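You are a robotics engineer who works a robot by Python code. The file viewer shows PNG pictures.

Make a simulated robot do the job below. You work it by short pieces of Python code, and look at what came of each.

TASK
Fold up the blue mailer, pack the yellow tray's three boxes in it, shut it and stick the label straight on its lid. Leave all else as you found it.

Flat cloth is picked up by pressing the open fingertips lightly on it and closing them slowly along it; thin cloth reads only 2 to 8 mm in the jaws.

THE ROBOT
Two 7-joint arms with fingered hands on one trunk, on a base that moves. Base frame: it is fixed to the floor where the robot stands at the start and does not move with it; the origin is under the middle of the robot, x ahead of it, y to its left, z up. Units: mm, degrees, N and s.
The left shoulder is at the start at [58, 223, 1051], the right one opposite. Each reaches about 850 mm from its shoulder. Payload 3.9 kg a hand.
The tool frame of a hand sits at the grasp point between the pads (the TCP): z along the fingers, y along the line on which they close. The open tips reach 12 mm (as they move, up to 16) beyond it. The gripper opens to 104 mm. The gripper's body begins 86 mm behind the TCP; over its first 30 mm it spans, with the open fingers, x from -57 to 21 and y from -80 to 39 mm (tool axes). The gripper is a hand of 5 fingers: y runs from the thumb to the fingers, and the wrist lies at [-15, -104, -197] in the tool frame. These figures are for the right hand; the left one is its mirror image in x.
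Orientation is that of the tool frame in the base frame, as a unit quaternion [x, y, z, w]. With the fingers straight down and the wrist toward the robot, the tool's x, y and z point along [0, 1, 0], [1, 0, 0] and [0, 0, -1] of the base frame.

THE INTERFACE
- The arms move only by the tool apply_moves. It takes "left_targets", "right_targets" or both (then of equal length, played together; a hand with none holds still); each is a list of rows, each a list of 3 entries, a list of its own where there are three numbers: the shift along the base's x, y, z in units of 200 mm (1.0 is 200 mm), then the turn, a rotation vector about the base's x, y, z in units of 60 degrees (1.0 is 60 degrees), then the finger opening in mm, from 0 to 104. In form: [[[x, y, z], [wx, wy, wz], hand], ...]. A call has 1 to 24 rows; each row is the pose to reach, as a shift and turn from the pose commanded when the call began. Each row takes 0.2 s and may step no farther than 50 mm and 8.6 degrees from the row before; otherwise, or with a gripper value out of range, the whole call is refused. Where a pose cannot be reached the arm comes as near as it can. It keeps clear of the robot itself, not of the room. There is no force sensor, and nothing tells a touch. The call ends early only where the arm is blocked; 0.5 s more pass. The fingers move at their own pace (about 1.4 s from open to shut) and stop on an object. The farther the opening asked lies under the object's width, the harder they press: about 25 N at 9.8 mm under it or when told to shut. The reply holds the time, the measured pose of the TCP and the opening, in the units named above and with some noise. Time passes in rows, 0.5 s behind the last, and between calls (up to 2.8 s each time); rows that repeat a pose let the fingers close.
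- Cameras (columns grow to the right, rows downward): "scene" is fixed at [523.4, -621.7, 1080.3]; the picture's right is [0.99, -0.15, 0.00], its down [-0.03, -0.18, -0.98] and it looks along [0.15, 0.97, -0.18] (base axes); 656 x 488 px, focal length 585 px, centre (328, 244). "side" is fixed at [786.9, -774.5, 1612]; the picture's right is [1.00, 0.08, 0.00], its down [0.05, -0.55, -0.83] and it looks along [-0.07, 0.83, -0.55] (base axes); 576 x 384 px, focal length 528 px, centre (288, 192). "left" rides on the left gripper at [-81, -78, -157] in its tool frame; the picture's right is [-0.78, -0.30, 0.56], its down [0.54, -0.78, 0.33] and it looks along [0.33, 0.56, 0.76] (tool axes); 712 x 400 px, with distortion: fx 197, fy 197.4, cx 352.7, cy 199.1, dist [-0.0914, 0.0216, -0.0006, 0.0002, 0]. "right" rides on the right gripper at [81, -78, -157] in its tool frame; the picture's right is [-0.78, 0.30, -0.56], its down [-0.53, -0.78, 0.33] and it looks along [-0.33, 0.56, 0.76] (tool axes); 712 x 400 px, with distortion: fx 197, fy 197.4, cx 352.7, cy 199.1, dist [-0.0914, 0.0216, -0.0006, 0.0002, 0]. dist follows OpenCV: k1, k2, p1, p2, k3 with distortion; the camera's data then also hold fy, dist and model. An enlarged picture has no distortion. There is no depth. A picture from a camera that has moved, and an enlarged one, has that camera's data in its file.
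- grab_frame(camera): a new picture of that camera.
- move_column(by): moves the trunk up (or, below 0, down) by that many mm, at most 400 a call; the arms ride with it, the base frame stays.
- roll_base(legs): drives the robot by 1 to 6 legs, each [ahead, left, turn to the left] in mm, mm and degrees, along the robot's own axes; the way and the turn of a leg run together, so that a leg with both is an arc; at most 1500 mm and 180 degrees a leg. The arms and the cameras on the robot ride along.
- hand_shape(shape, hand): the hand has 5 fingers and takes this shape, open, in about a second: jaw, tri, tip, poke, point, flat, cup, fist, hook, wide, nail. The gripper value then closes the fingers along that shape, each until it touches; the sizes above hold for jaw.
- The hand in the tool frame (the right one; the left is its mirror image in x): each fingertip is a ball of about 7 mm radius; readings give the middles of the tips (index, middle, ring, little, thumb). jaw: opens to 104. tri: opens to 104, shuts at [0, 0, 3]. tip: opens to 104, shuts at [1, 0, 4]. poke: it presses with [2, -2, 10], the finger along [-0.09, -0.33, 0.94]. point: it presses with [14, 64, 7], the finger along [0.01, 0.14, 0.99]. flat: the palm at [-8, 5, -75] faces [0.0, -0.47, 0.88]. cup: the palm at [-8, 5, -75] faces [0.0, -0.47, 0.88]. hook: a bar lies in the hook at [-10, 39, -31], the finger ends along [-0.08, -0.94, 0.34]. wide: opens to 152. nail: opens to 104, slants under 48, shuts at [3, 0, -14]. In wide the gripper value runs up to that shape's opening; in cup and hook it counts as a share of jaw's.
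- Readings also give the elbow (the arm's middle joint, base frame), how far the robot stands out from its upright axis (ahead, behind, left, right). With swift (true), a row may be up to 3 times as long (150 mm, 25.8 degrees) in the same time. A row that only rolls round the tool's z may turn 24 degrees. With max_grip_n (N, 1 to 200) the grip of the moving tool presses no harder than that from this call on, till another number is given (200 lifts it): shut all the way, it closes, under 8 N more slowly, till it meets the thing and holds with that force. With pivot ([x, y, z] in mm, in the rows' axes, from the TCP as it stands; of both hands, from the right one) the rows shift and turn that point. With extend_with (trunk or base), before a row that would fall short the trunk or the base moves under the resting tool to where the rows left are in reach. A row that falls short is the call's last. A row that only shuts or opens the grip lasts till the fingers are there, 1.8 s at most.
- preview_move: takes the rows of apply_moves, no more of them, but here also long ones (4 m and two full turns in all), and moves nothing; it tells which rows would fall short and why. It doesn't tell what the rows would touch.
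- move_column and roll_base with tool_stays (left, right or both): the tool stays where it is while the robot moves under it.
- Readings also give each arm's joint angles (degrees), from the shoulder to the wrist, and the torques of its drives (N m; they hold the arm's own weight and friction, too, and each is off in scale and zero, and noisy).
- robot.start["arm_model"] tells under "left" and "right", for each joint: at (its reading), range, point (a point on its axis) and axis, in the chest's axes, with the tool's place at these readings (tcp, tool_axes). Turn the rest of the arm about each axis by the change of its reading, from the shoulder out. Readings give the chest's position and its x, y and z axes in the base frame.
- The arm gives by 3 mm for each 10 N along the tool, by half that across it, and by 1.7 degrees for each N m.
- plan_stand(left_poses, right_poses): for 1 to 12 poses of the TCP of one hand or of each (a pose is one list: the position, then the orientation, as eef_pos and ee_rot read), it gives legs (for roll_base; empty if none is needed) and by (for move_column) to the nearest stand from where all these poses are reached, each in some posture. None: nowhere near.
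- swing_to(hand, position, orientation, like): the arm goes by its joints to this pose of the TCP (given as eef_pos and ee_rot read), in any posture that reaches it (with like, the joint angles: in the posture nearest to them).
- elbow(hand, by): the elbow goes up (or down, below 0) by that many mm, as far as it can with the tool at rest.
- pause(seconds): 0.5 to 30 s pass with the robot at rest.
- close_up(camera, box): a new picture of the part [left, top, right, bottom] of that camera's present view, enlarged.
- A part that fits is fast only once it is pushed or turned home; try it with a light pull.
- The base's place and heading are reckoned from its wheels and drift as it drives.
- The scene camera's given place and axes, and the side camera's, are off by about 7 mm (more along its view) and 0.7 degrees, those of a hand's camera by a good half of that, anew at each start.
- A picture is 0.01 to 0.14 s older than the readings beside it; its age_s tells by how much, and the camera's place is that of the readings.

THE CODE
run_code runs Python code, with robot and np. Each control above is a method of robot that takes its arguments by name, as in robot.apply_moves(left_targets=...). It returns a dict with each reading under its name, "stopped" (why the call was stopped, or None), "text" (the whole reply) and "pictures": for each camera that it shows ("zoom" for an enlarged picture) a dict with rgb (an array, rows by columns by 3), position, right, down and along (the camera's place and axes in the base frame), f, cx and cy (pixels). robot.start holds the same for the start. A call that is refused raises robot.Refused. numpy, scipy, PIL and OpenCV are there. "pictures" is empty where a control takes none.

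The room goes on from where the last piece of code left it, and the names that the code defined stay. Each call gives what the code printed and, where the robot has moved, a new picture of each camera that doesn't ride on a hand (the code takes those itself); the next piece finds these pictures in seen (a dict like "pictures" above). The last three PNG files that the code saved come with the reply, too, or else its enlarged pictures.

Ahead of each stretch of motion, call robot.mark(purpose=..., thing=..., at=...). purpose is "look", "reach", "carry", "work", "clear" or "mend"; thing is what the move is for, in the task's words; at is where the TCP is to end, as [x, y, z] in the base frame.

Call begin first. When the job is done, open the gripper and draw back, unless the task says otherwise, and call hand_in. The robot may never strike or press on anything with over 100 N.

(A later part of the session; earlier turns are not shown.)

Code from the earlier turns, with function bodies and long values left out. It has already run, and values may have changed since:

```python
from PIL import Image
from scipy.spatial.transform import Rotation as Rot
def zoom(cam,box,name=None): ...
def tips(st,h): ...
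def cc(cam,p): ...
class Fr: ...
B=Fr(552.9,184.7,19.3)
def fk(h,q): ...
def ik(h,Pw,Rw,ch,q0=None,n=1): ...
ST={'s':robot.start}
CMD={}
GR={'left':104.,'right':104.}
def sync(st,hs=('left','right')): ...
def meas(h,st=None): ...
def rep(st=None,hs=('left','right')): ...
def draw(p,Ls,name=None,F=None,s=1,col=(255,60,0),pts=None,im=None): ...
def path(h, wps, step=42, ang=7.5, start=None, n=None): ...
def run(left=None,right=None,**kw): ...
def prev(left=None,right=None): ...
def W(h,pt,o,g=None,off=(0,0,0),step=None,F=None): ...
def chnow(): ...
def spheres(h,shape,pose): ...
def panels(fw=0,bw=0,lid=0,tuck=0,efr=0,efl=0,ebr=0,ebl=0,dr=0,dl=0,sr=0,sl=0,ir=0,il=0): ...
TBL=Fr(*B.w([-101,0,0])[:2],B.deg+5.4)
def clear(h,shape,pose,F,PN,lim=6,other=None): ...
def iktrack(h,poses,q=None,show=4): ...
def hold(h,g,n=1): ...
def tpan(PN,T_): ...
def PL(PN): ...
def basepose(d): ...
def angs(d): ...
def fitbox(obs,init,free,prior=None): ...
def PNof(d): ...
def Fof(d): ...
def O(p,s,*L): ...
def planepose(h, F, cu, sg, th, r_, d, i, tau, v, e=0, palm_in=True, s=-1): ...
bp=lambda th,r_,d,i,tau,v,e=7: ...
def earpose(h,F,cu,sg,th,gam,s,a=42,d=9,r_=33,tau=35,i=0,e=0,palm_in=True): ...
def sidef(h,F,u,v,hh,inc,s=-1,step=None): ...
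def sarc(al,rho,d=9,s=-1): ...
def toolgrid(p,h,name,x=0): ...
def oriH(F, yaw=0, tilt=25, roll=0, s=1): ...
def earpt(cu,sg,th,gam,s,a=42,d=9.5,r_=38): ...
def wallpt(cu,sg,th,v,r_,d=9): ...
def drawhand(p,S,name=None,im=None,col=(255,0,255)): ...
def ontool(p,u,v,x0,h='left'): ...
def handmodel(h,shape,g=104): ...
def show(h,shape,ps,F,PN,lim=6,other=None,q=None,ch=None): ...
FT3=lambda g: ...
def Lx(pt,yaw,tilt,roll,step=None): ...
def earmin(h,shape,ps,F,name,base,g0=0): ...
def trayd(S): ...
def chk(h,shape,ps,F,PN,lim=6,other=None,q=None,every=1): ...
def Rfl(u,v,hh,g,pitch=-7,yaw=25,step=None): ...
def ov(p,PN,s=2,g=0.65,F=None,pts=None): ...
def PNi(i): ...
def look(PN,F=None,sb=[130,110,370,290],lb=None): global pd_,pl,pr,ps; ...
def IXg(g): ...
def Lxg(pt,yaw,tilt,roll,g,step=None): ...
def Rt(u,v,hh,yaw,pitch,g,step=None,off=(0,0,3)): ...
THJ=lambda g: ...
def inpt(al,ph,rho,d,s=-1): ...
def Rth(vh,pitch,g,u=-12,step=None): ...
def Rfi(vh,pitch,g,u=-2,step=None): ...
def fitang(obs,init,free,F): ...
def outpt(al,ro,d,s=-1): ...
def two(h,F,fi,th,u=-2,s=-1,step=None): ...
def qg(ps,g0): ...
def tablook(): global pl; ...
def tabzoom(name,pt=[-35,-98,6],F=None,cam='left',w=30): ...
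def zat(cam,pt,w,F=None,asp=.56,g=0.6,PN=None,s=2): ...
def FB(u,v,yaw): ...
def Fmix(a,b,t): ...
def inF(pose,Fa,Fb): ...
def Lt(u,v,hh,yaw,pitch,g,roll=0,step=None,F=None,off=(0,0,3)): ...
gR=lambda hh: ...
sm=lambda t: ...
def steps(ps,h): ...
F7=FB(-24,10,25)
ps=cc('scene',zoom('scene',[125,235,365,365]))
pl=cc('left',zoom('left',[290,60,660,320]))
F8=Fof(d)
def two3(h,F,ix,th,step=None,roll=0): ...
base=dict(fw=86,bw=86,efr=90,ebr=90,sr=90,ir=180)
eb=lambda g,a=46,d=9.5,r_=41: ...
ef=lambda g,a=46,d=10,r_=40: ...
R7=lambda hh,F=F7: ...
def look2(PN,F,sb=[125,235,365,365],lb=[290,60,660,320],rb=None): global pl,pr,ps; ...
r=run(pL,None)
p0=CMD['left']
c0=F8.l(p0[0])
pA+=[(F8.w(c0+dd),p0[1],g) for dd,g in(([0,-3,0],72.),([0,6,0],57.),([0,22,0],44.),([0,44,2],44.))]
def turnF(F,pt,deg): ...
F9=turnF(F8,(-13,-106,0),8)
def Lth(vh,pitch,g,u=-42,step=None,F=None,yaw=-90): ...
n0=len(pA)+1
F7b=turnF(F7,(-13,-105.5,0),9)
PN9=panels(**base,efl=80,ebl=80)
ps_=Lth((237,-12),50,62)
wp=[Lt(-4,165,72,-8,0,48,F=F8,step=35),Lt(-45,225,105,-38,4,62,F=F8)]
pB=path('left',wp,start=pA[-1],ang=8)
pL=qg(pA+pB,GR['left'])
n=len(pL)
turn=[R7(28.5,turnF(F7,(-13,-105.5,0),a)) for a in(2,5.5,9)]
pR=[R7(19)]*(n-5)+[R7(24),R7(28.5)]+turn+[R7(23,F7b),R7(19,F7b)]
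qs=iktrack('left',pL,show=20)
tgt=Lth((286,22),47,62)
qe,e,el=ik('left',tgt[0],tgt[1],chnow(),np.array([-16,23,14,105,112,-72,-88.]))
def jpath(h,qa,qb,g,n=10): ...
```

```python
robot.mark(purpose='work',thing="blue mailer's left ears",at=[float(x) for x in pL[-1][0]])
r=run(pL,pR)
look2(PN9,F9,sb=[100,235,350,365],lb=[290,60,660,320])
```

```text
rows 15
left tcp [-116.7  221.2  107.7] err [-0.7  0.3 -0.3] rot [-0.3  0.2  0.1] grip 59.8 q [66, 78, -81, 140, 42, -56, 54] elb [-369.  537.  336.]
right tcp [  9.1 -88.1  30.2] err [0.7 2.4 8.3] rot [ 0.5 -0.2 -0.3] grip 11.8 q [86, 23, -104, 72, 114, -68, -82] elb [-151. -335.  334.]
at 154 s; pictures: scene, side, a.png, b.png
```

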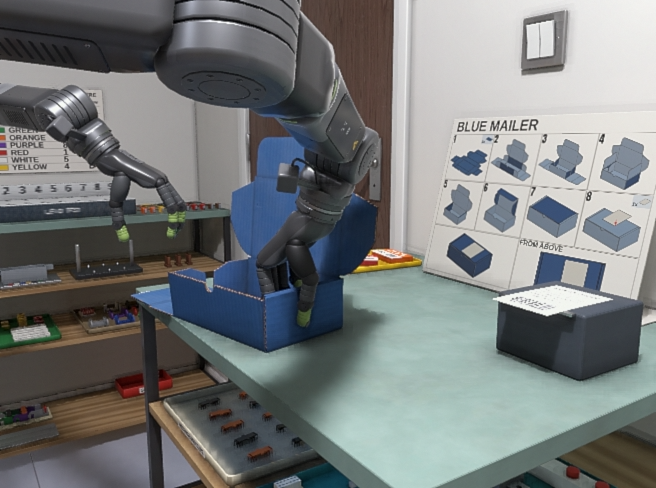

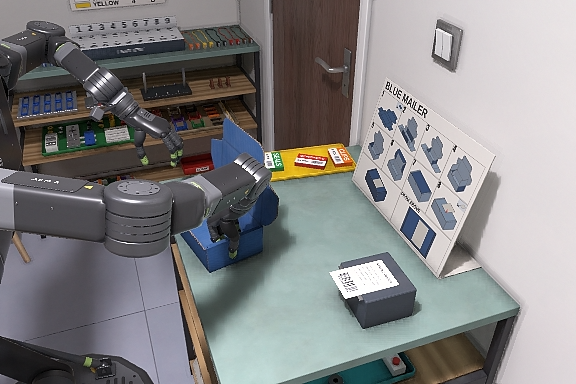

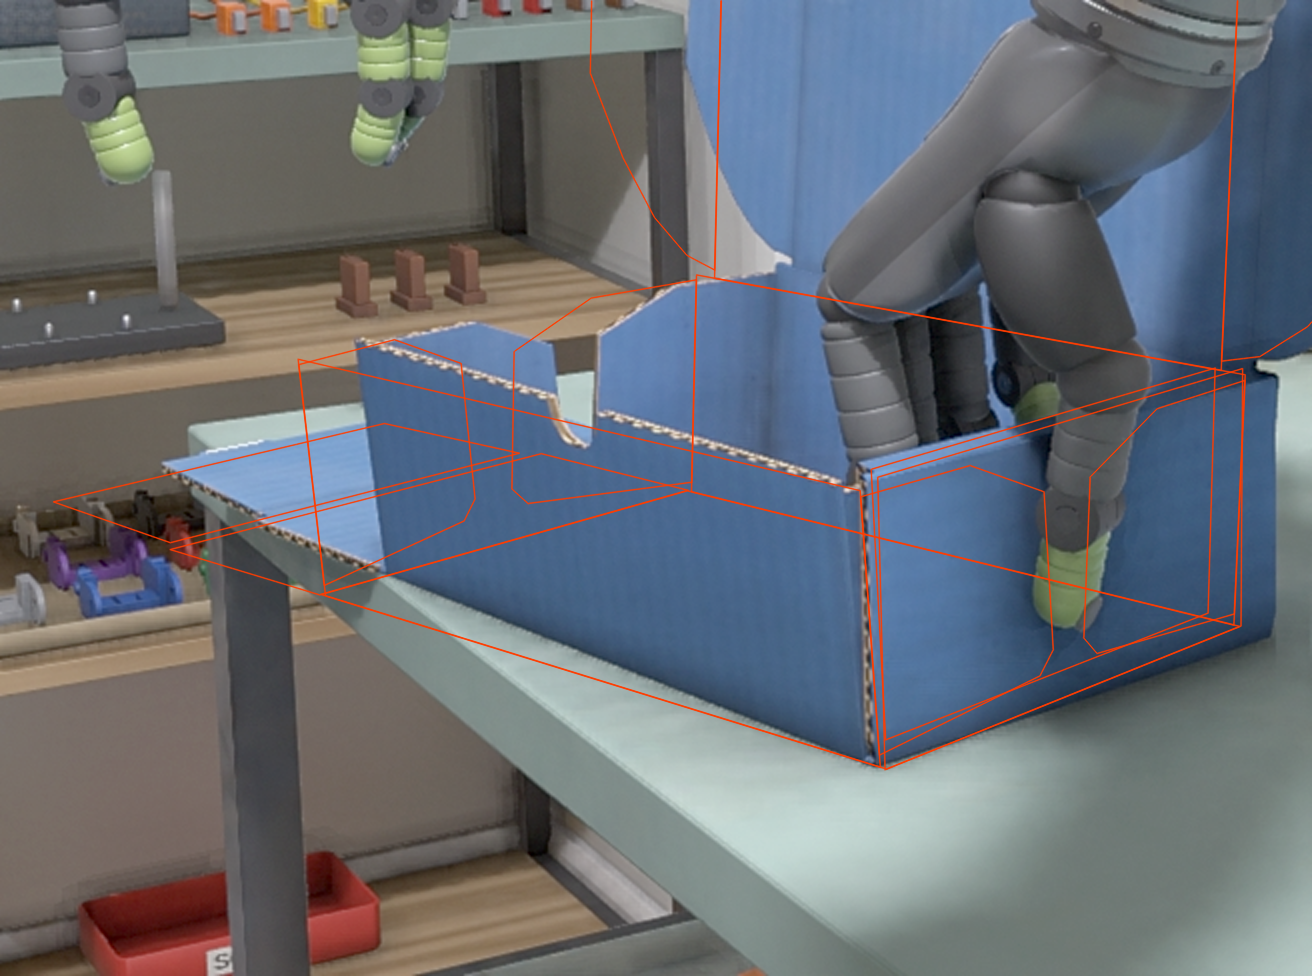

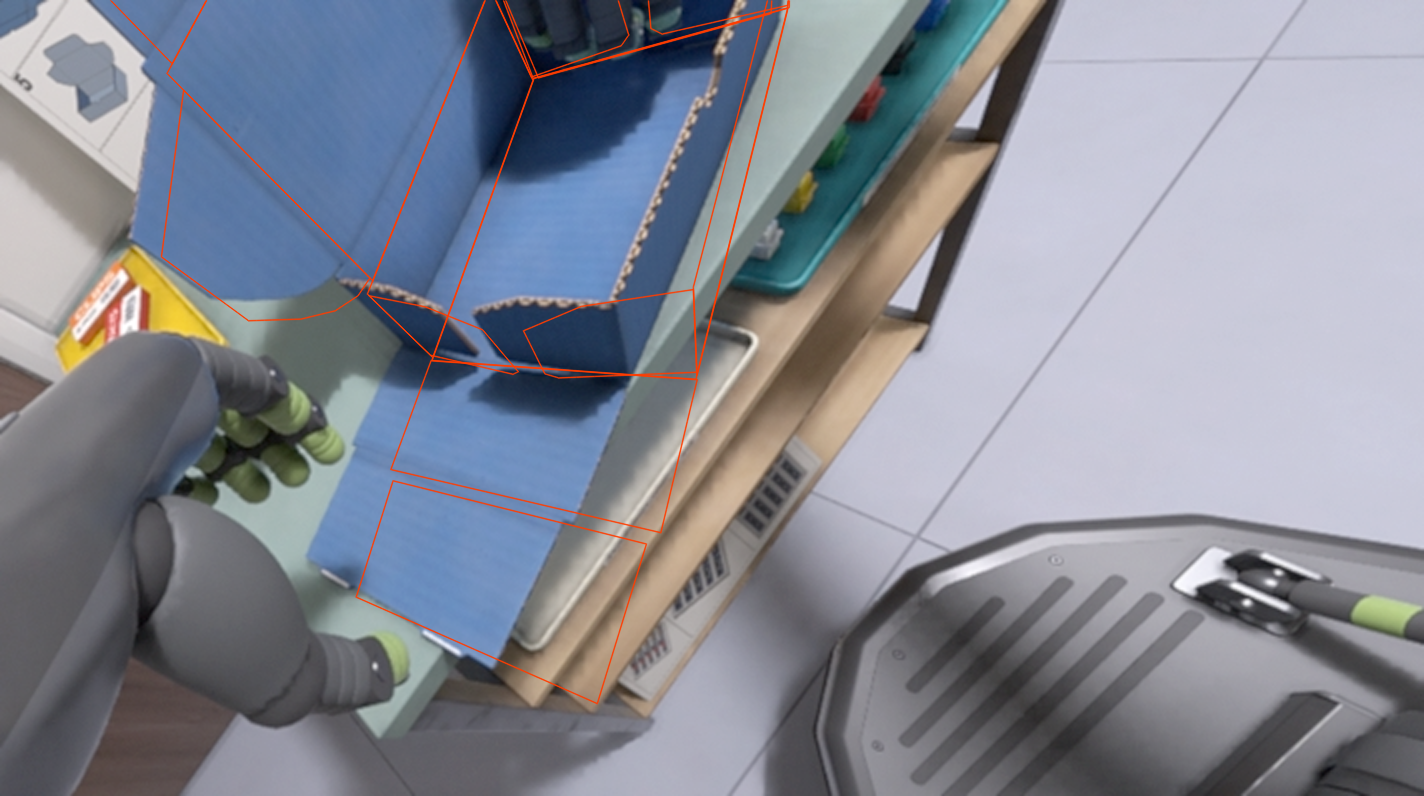

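```python
obs=O(ps,2,(877,768,'floor',(-68,-108.5,0)),(1272,636,'floor',(68,-108.5,0)),(382,575,'floor',(-67.5,107.5,0)),(163,470,'inl',(-61,249.5,0)),(356,344,'front',(-134.5,105.5,0)),(550,345,'efl',(-116,167.4,3)),(597,333,'ebl',(116,167.4,3)))
obs+=O(pl,2,(493,667,'inl',(-61,249.5,3)),(307,555,'inl',(61,249.5,3)),(575,522,'outl',(-68,177.5,3)),(353,444,'outl',(68,177.5,3)),(477,312,'efl',(-116,167.4,1.5)),(613,303,'front',(-134.5,105.5,1.5)),(340,280,'back',(134.5,105.5,1.5)))
d=fitbox(obs,dict(u=-10,v=17,yaw=17,fw=86,bw=86,ebl=85,efl=85,sr=90,ir=180,efr=90,ebr=90),['u','v','yaw','fw','bw','ebl','efl'])
F9=Fof(d); PN9=panels(**angs(d))
p1=cc('left',zoom('left',[400,200,500,320])); im=ov(p1,PN9,F=F9,g=0.7); im=draw(p1,[np.array([[0,-360,0],[0,300,0],[100,300,0]])],F=TBL,s=2,im=im,col=(0,255,0)); Image.fromarray(im).save('b.png')
Image.fromarray(ov(ps,PN9,F=F9,g=0.65)).save('a.png')
print(TBL.l(F9.w([[-61,249.5,0],[-57,238,0],[-64,183,0]])).round(1)); print(F9.l(tips(ST['s'],'right')).round(1))
```

```text
{'u': -11.3, 'v': 18.0, 'yaw': 18.1, 'fw': 85.0, 'bw': 85.2, 'ebl': 82.0, 'efl': 86.6} res [1.  0.1 0.4 1.9 1.  0.9 0.9 1.1 0.9 0.7 1.2 1.  0.9 2. ]
[[-23.3 239.5   0. ]
 [-16.9 229.1   0. ]
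 [-11.7 173.9   0. ]]
[[ -22.2  -98.8   25.9]
 [  -5.8  -96.4   28.3]
 [  10.7  -92.    30. ]
 [  23.7  -83.4   39.4]
 [ -14.7 -117.4   31.5]]
at 154 s; pictures: b.png, a.png
```

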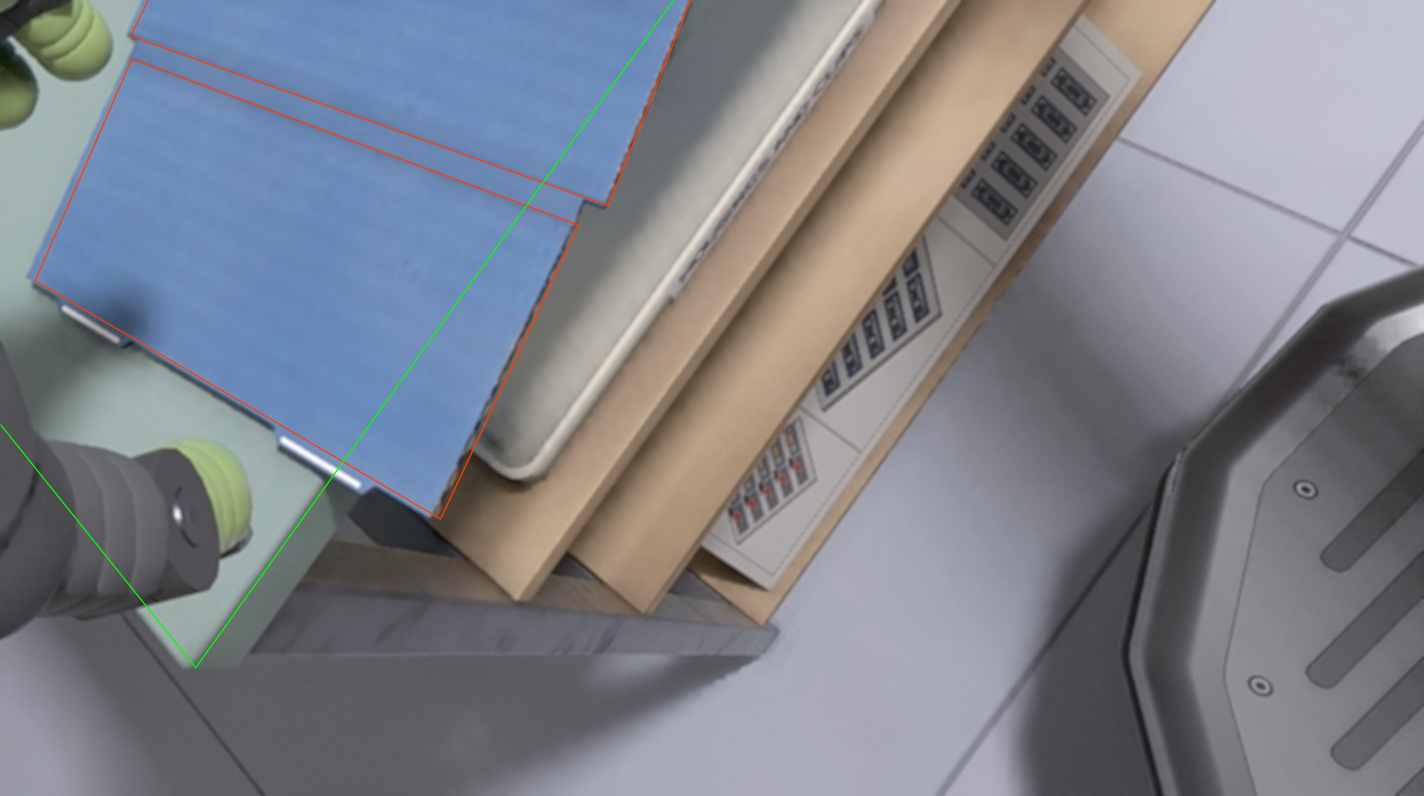

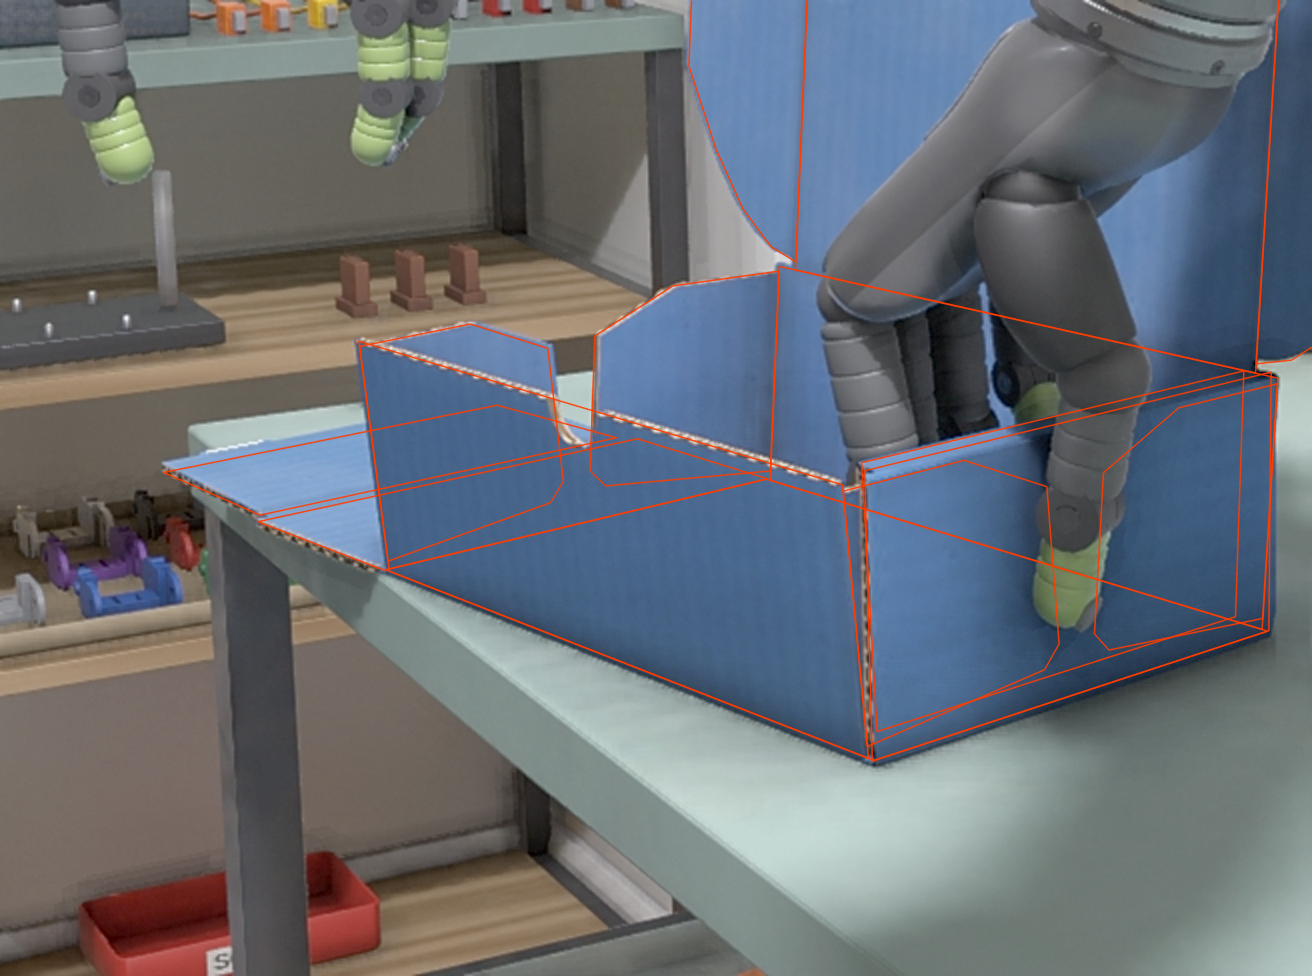

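```python
def Lth(vh,pitch,g,u=-55,step=None,F=None,yaw=-90): return W('left',(u,vh[0],vh[1]),(yaw,pitch,0),g,THJ(g),F=F or F9,step=step)
tgt=Lth((290,22),50,62,u=-58)
qe,e,el=ik('left',tgt[0],tgt[1],chnow(),np.array([-16,23,14,105,112,-72,-88.])); print(qe.round(0),e,el)
qa=np.array(ST['s']['left_joint angles'])
for p_ in jpath('left',qa,qe,62): print(F9.l(p_[0]).round(0),clear('left','jaw',p_,F9,PN9,30))
sch=[(0,0,54,17,52,-55),(4,2,54,10,52,-55),(13,6,53,9,50,-53),(24,11,52,8.7,46,-48),(35,16,51,8.7,42,-43),(46,21,50,8.7,38,-38),(57,27,48,8.7,35,-34),(68,34,46,8.7,33,-30),(78,43,44,8.7,33,-28),(85,57,42,8.7,33,-27),(87,76,40,8.7,33,-27),(87,95,38,8.7,33,-27)]
pA=[Lth((272,-10),52,62,u=-57)]+[Lth(inpt(a,p_,ro,dd,1),pt,62,u=u) for a,p_,ro,dd,pt,u in sch]
q=qe
for p_ in pA: q=show('left','jaw',p_,F9,{k:v for k,v in PN9.items() if k not in('outl',)} if p_ in pA[:2] else {k:v for k,v in PN9.items() if k not in('outl','inl')},10,spheres('right','jaw',(*meas('right'),10)),q) if False else q
for i,p_ in enumerate(pA): q=show('left','jaw',p_,F9,{k:v for k,v in PN9.items() if i<2 or k not in('outl','inl')},12,spheres('right','jaw',(*meas('right'),10)),q)
```

```text
[-12.  32.  17.  98. 121. -82. -87.] 0.006263683593774662 [-499.6  403.8  102. ]
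[-38. 225. 110.] []
[-35. 216.  99.] []
[-37. 206.  90.] []
[-40. 195.  83.] []
[-46. 186.  78.] ['index-efl:27']
[-51. 180.  74.] ['index-efl:23', 'middle-efl:24', 'ring-efl:29']
[-55. 179.  72.] ['index-front:29', 'index-efl:25', 'middle-efl:24', 'ring-efl:26']
[-57. 185.  69.] []
[-57. 201.  66.] []
[-57. 227.  61.] ['thumb-inl:24']
[-58. 266.  53.] ['thumb-table:29']
tcp [-57. 250.  22.] idx [-63. 223.  50.] thb [-57. 272. -10.] q [-10.  29.  13.  93. 120. -82. -92.] 0.0 el [-492.  389.   91.] []
tcp [-55. 215.  16.] idx [-61. 189.  45.] thb [-55. 238. -16.] q [ -8.  27.  10.  94. 117. -78. -92.] 0.0 el [-483.  375.   83.] ['thumb-inl:-3', 'thumb-table:7']
tcp [-55. 216.  35.] idx [-61. 189.  63.] thb [-55. 238.   3.] q [ -8.  28.  11.  97. 117. -78. -89.] 0.0 el [-485.  379.   85.] ['thumb-table:8']
tcp [-53. 211.  59.] idx [-59. 184.  86.] thb [-53. 235.  28.] q [ -8.  29.  11. 102. 116. -75. -83.] 0.0 el [-482.  387.   90.] []
tcp [-48. 199.  85.] idx [-54. 169. 110.] thb [-48. 224.  56.] q [ -6.  33.   9. 108. 112. -72. -74.] 0.0 el [-470.  403.   98.] []
tcp [-43. 180. 107.] idx [-49. 150. 131.] thb [-43. 208.  80.] q [ -2.  36.   5. 112. 108. -67. -66.] 0.0 el [-450.  419.  109.] []
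tcp [-38. 157. 125.] idx [-44. 125. 146.] thb [-38. 187.  99.] q [  4.  40.  -2. 115. 104. -63. -57.] 0.0 el [-423.  435.  124.] []
tcp [-34. 130. 137.] idx [-40.  97. 156.] thb [-34. 161. 113.] q [ 12.  43. -10. 117.  99. -59. -49.] 0.0 el [-392.  444.  138.] []
tcp [-30. 102. 142.] idx [-36.  67. 160.] thb [-30. 133. 119.] q [ 20.  44. -19. 116.  95. -56. -43.] 0.0 el [-361.  444.  149.] []
tcp [-28.  74. 141.] idx [-34.  40. 159.] thb [-28. 106. 118.] q [ 24.  42. -25. 115.  92. -53. -40.] 0.0 el [-341.  435.  149.] []
tcp [-27.  52. 132.] idx [-33.  18. 150.] thb [-27.  83. 109.] q [ 27.  40. -30. 113.  89. -51. -39.] 0.0 el [-328.  424.  146.] []
tcp [-27.  40. 119.] idx [-33.   6. 137.] thb [-27.  72.  96.] q [ 27.  38. -32. 111.  87. -50. -40.] 0.0 el [-326.  415.  141.] []
tcp [-27.  37. 106.] idx [-33.   3. 124.] thb [-27.  69.  83.] q [ 26.  37. -32. 110.  87. -49. -42.] 0.0 el [-329.  410.  135.] []
at 154 s; pictures: none, as the robot has not moved
```

```python
robot.mark(purpose='reach',thing="blue mailer's left side wall",at=[float(x) for x in tgt[0]])
r=robot.swing_to(hand='left',position=[float(x) for x in tgt[0]],orientation=[float(x) for x in Rot.from_matrix(tgt[1]).as_quat()],like=[float(x) for x in qe])
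ST['s']=r; sync(r,['left']); rep(); print(F9.l(tips(r,'left')).round(1), B.R.T@(meas('left')[0]-tgt[0]))
ps=cc('scene',zoom('scene',[60,220,260,350])); Image.fromarray(ov(ps,PN9,F=F9,g=0.65,pts=tips(r,'left'))).save('a.png')
pl=cc('left',zoom('left',[300,120,560,380])); Image.fromarray(ov(pl,PN9,F=F9,g=0.7)).save('b.png')
```

```text
left tcp [-150.4  253.8   52.7] err [0. 0. 0.] rot [0. 0. 0.] grip 59.8 q [-12, 33, 18, 99, 122, -81, -86] elb [-495.  406.  101.]
right tcp [  9.  -88.1  30.1] err [0.6 2.4 8.2] rot [ 0.6 -0.3 -0.2] grip 11.7 q [86, 23, -103, 73, 114, -68, -82] elb [-151. -335.  335.]
[[-65.1 240.8  79.6]
 [-47.7 239.9  79.8]
 [-32.6 242.8  81.9]
 [-15.5 250.   92.2]
 [-58.5 289.6  20.1]] [-1.2  0.5 -0.5]
at 158 s; pictures: scene, side, a.png, b.png
```

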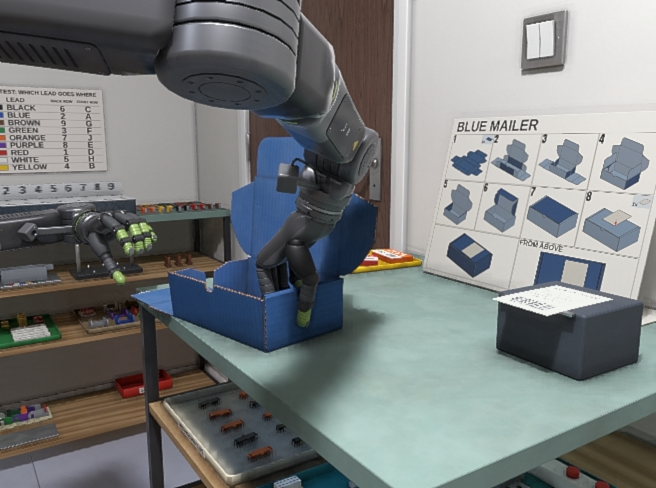

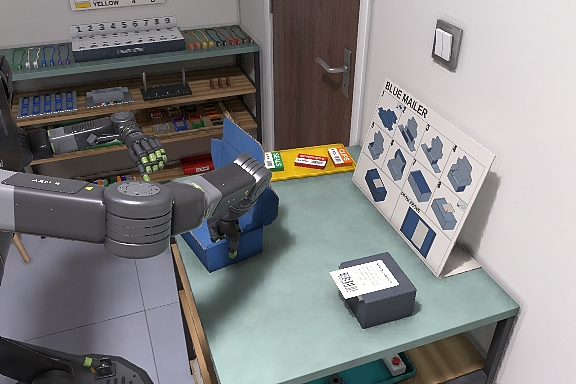

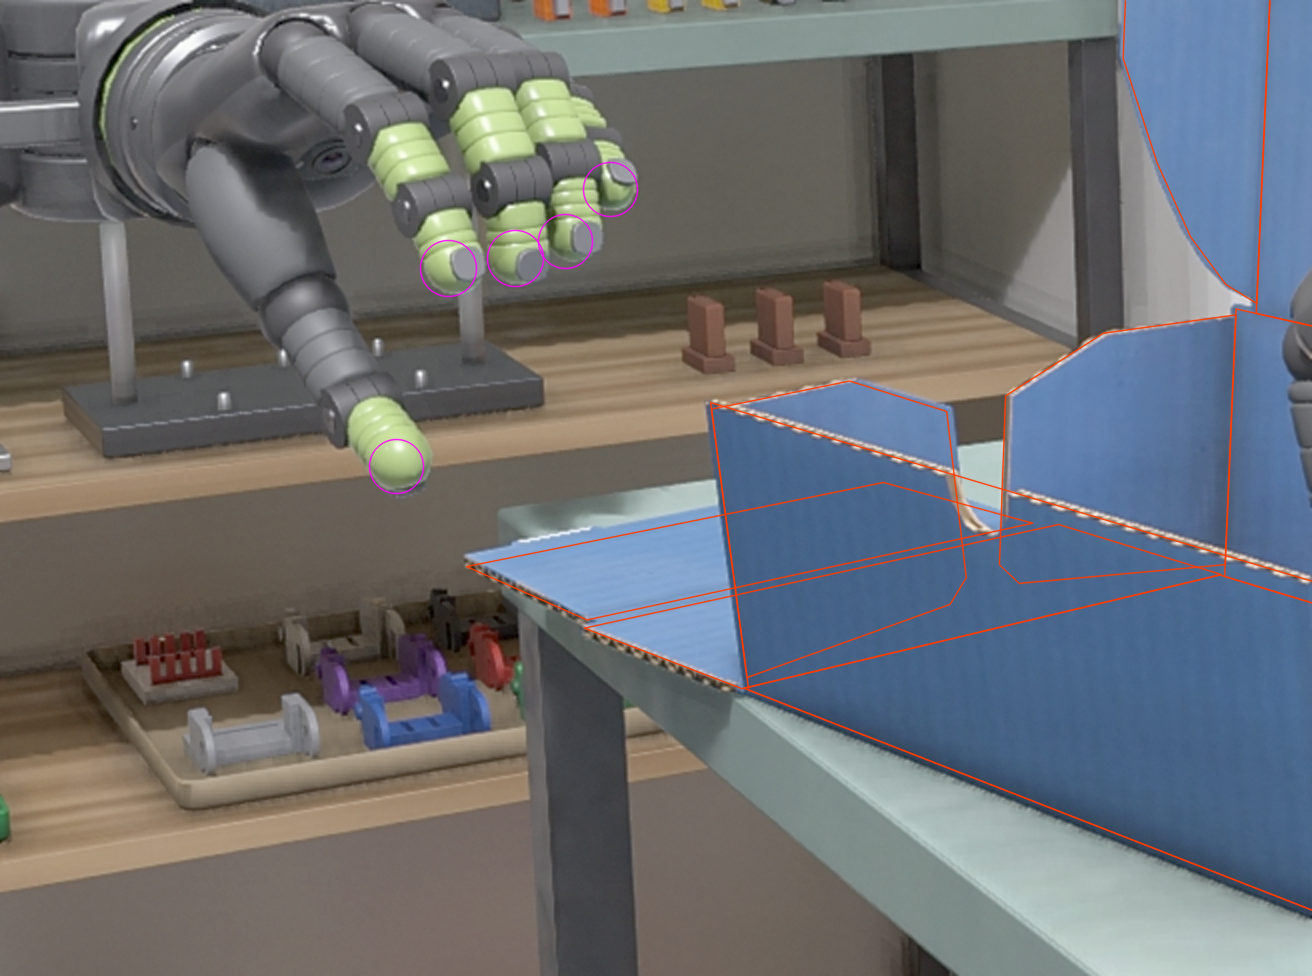

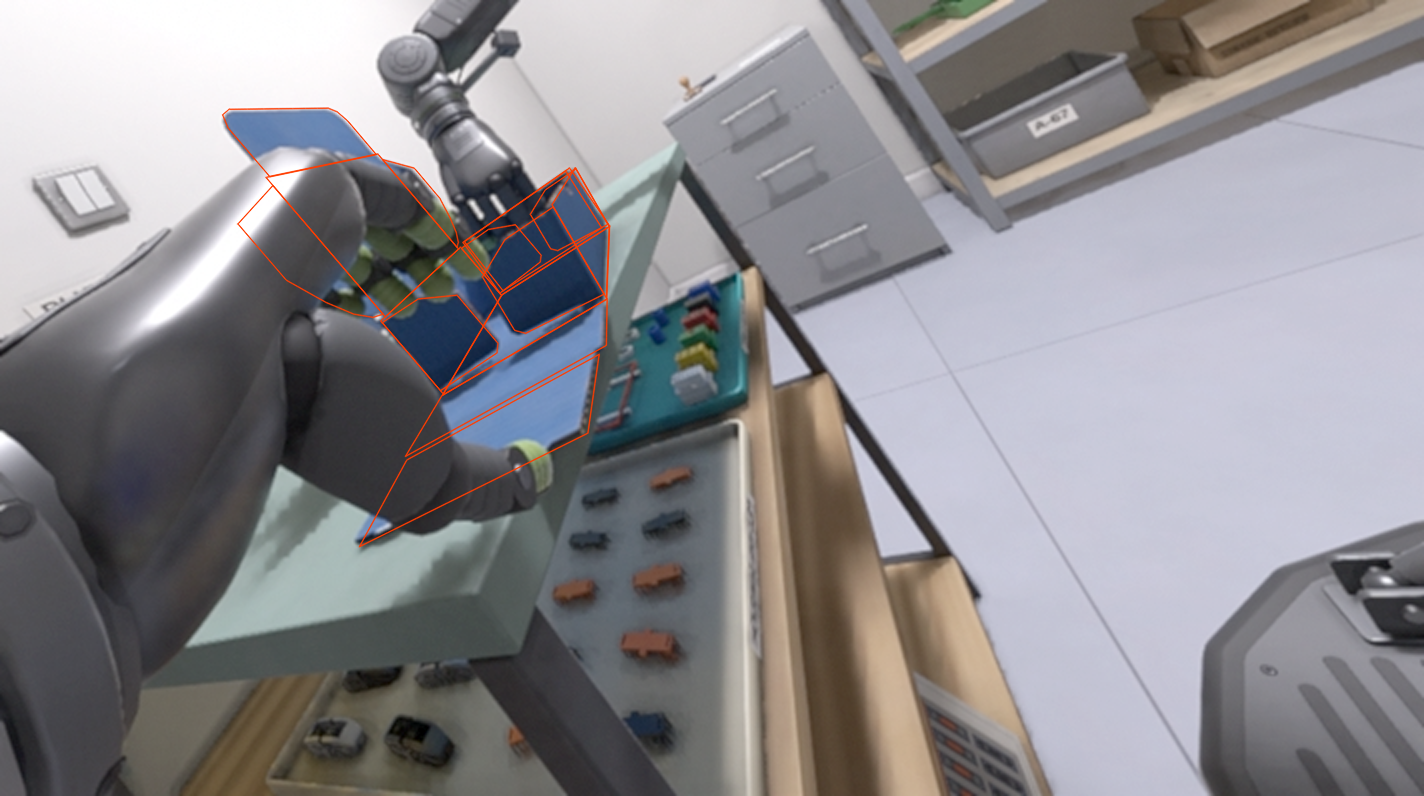

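```python
sch[0]=(0,0,54,20,52,-55)
pA=[Lth((270,-14),52,62,u=-57)]+[Lth(inpt(a,p_,ro,dd,1),pt,62,u=u) for a,p_,ro,dd,pt,u in sch]
pB=[Lth(inpt(a,p_,ro,dd,1),33,62,u=u) for a,p_,ro,dd,u in((86,70,41,8.7,-27),(76,56,43,8.7,-27),(62,48,45,9,-27),(48,43,47,10,-26),(38,40,48,11,-24))]+[Lth((218,104),33,66,u=-18),Lth((252,104),33,70,u=-13)]
pR=[R7(16,F7b),R7(13,F7b)]
print(steps(pA+pB,'left'))
robot.mark(purpose='work',thing="blue mailer's left side wall",at=[float(x) for x in pB[-1][0]])
r=run(pA+pB,pR)
PN=panels(fw=85,bw=85,efr=90,ebr=90,sr=90,ir=180,efl=88,ebl=88,sl=40,il=40)
ps=cc('scene',zoom('scene',[100,190,350,365])); Image.fromarray(ov(ps,PN,F=F9,g=0.65,pts=tips(r,'left'))).save('a.png')
pl=cc('left',zoom('left',[300,120,560,380])); Image.fromarray(ov(pl,PN,F=F9,g=0.7)).save('b.png')
pr=cc('right',zoom('right',[290,20,520,230])); Image.fromarray(ov(pr,PN,F=F9,g=0.7)).save('c.png')
```

```text
(np.float64(39.99967946757188), np.float64(4.000000000000006))
rows 20
left tcp [-88.7 219.2 129.7] err [ 2.3 -1.   0.6] rot [ 0.4  0.1 -0.1] grip 70.8 q [6, 46, 4, 111, 107, -71, -58] elb [-417.  460.  144.]
right tcp [  9.7 -87.3  28.6] err [ 1.3  3.2 12.7] rot [ 0.5 -0.3 -0.1] grip 11.7 q [86, 23, -103, 72, 113, -68, -82] elb [-150. -335.  332.]
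at 163 s; pictures: scene, side, a.png, b.png, c.png
```

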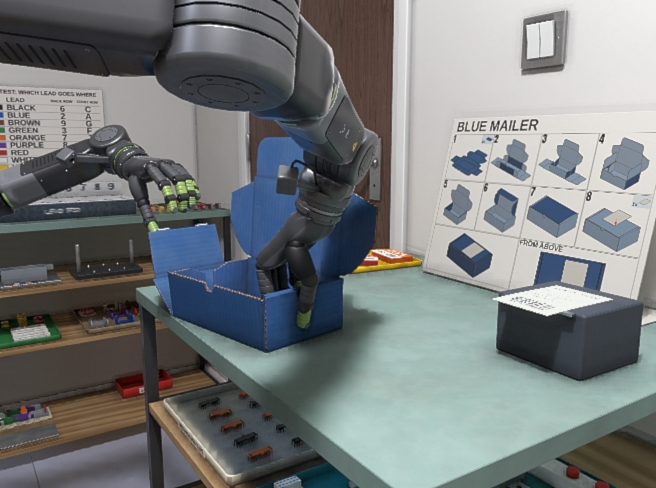

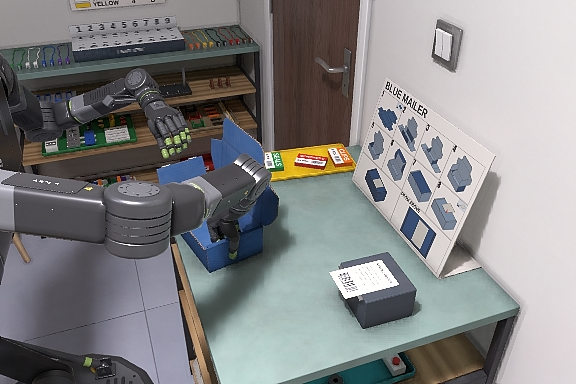

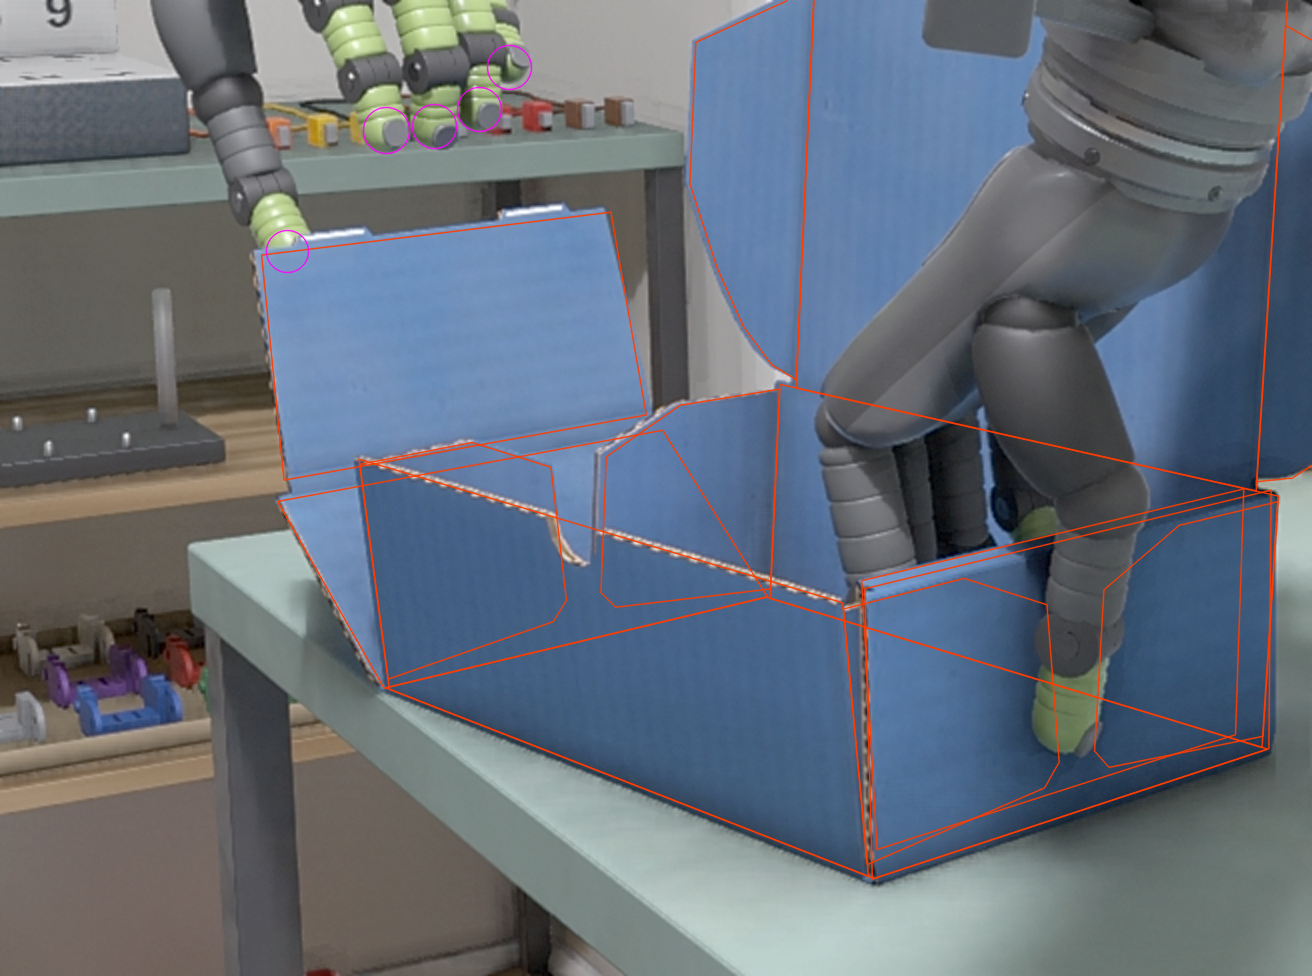

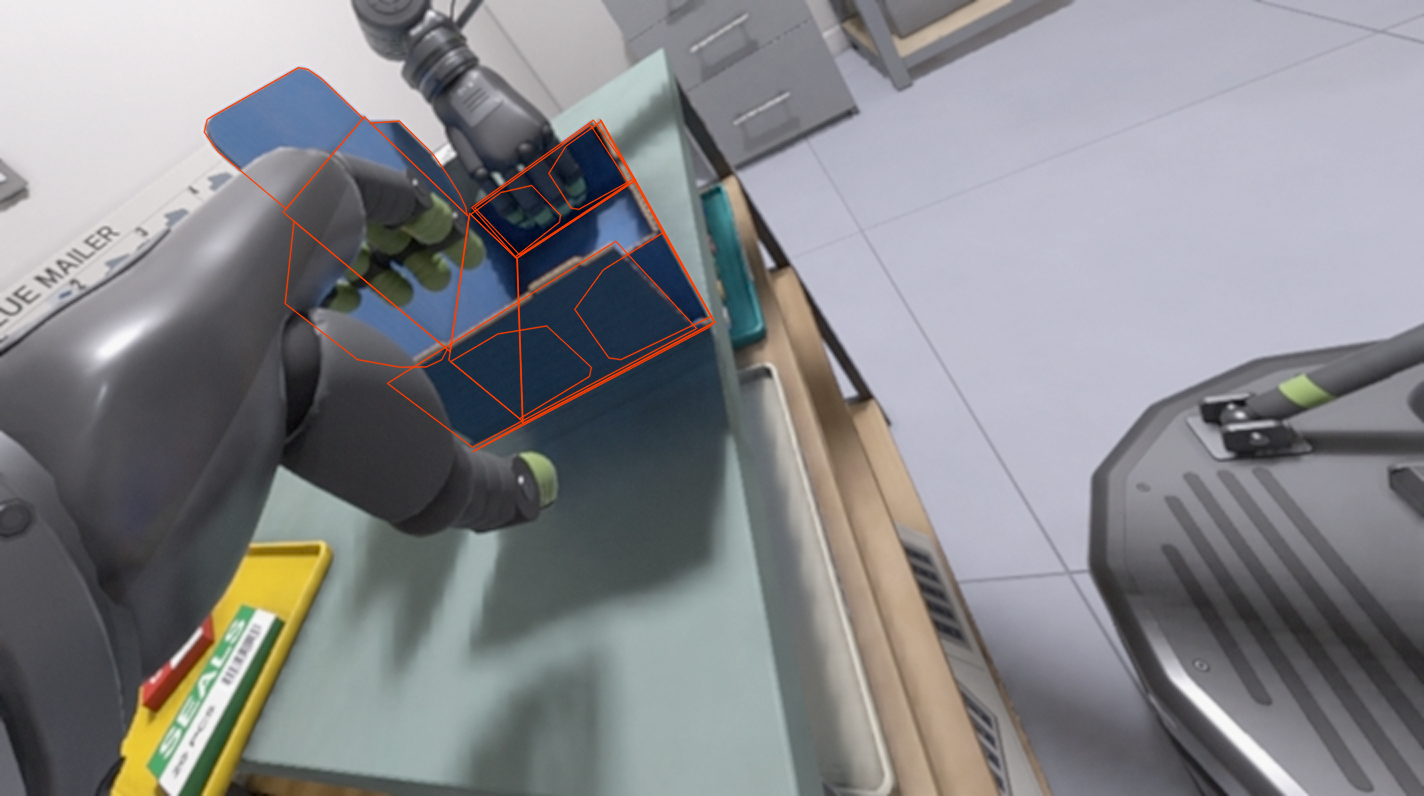

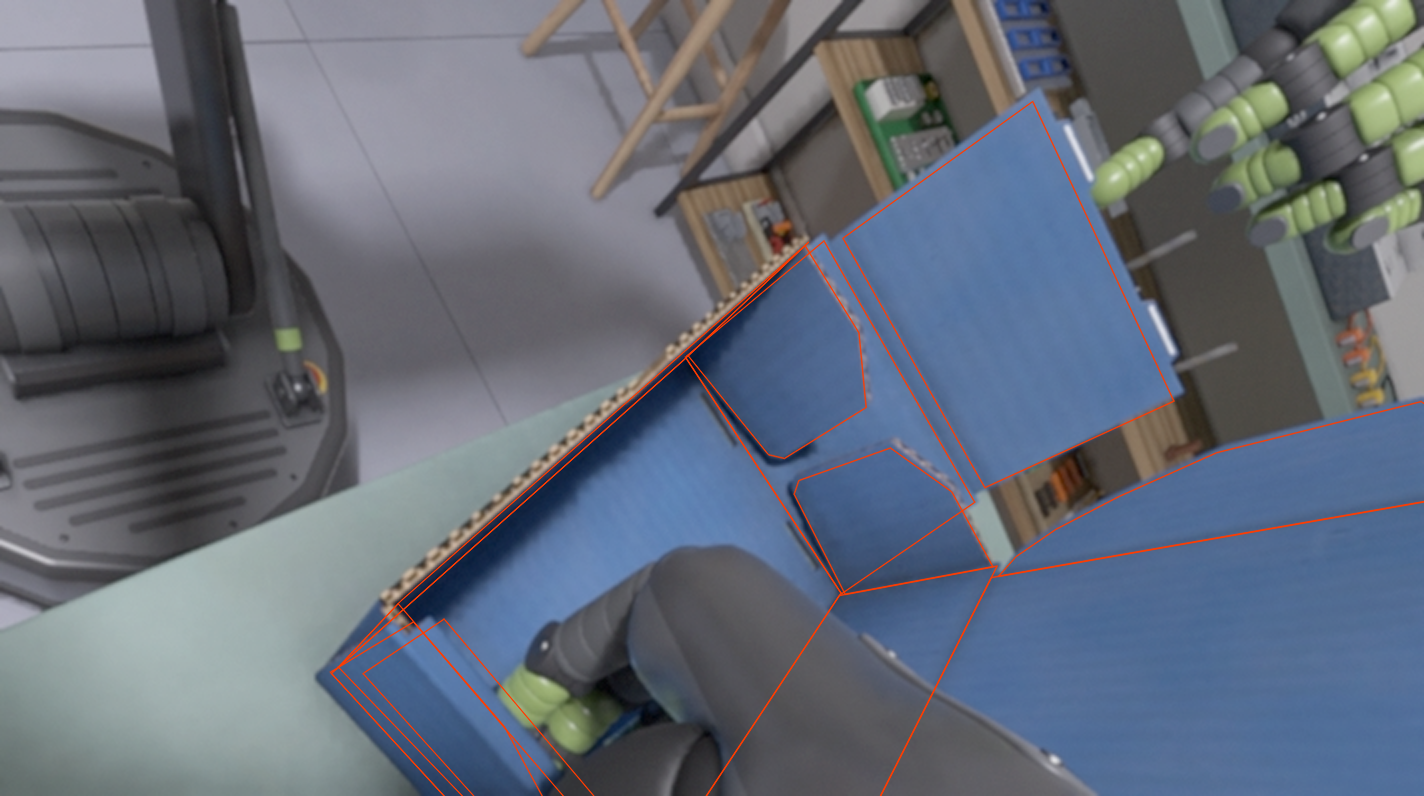

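```python
def Lfi(vh,pitch,g,u=-2,step=None): return W('left',(u,vh[0],vh[1]),(-90,pitch,0),g,FT3(g),F=F9,step=step)
wp=[Lfi((200,130),35,70),Lfi(inpt(40,40,50,20,1),36,70,step=25),Lfi(inpt(40,40,49,11,1),37,70,step=15)]
wp+=[Lfi(inpt(a,p_,ro,dd,1),pt,g,step=22) for a,p_,ro,dd,pt,g in((48,46,47,10,39,68),(56,54,45,9.5,41,64),(64,66,42,9,43,58),(69,82,39,8.8,45,52))]
wp+=[two('left',F9,inpt(a,p_,ro,8.6,1),outpt(a,rt,8.6,1),s=1,step=16) for a,p_,ro,rt in((76,94,38,52),(83,98,38,51),(88,114,38,48),(89,133,39,43),(90,152,41,37),(90,164,42,34))]
pA=qg(path('left',wp),GR['left'])
gL=lambda hh,pt,v=104.5,g=0,F=None:W('left',(-13,v,hh),(-90,pt,0),g,(0,0,3),F=F or F9)
pA+=[gL(34,0,104,6),gL(34,6,104.5),gL(34,12,104.5),gL(33.5,18,105),gL(33,24,105)]
Rs=spheres('right','jaw',(*meas('right'),10)); PNb={k:v for k,v in PN.items() if k not in('outl','inl')}
bad=[(i,c) for i,p_ in enumerate(pA) for c in [[x for x in clear('left','jaw',p_,F9,PN if i<2 else PNb,5,Rs) if not x.split('-')[1].startswith(('efl','ebl'))]] if c]; print(bad,steps(pA,'left'),len(pA)); prev(pA,None)
if not bad:
    robot.mark(purpose='work',thing="blue mailer's left inner wall",at=[float(x) for x in pA[-1][0]])
    r=run(pA,None); print(F9.l(tips(r,'left')).round(1)); rep(hs=['right'])
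    PN=panels(fw=85,bw=85,efr=90,ebr=90,sr=90,ir=180,efl=90,ebl=90,sl=90,il=180)
    ps=cc('scene',zoom('scene',[150,235,350,365])); Image.fromarray(ov(ps,PN,F=F9,g=0.65)).save('a.png')
    p1,im=zat('right',[-10,100,15],50,F=F9,g=0.5); Image.fromarray(im).save('b.png')
    p2,im=zat('left',[-10,-100,15],50,F=F9,g=0.5); Image.fromarray(im).save('c.png')
```

```text
[] (np.float64(35.65875500464399), np.float64(7.498302061794672)) 19
rows 19 every row is in reach
left fingertips at the last pose, as now bent (base frame): [[482.0, 239.0, 869.0], [496.0, 249.0, 869.0], [508.0, 260.0, 873.0], [518.0, 273.0, 886.0], [440.0, 305.0, 836.0]]
rows 19
left tcp [-56.5 113.4  35.8] err [ 0.2 -1.5  0.1] rot [ 0.6  0.6 -0.3] grip 23.3 q [17, 35, -20, 105, 84, -63, -51] elb [-362.  405.  111.]
[[-19.2  86.7  39.9]
 [ -2.3  85.   41.6]
 [ 14.4  85.6  44. ]
 [ 29.9  89.8  55.1]
 [-14.9 114.5  30.2]]
right tcp [  9.8 -87.3  28.2] err [ 1.4  3.2 12.3] rot [ 0.6 -0.4 -0.1] grip 11.7 q [86, 23, -103, 72, 113, -68, -82] elb [-150. -335.  332.]
at 167 s; pictures: scene, side, a.png, b.png, c.png
```

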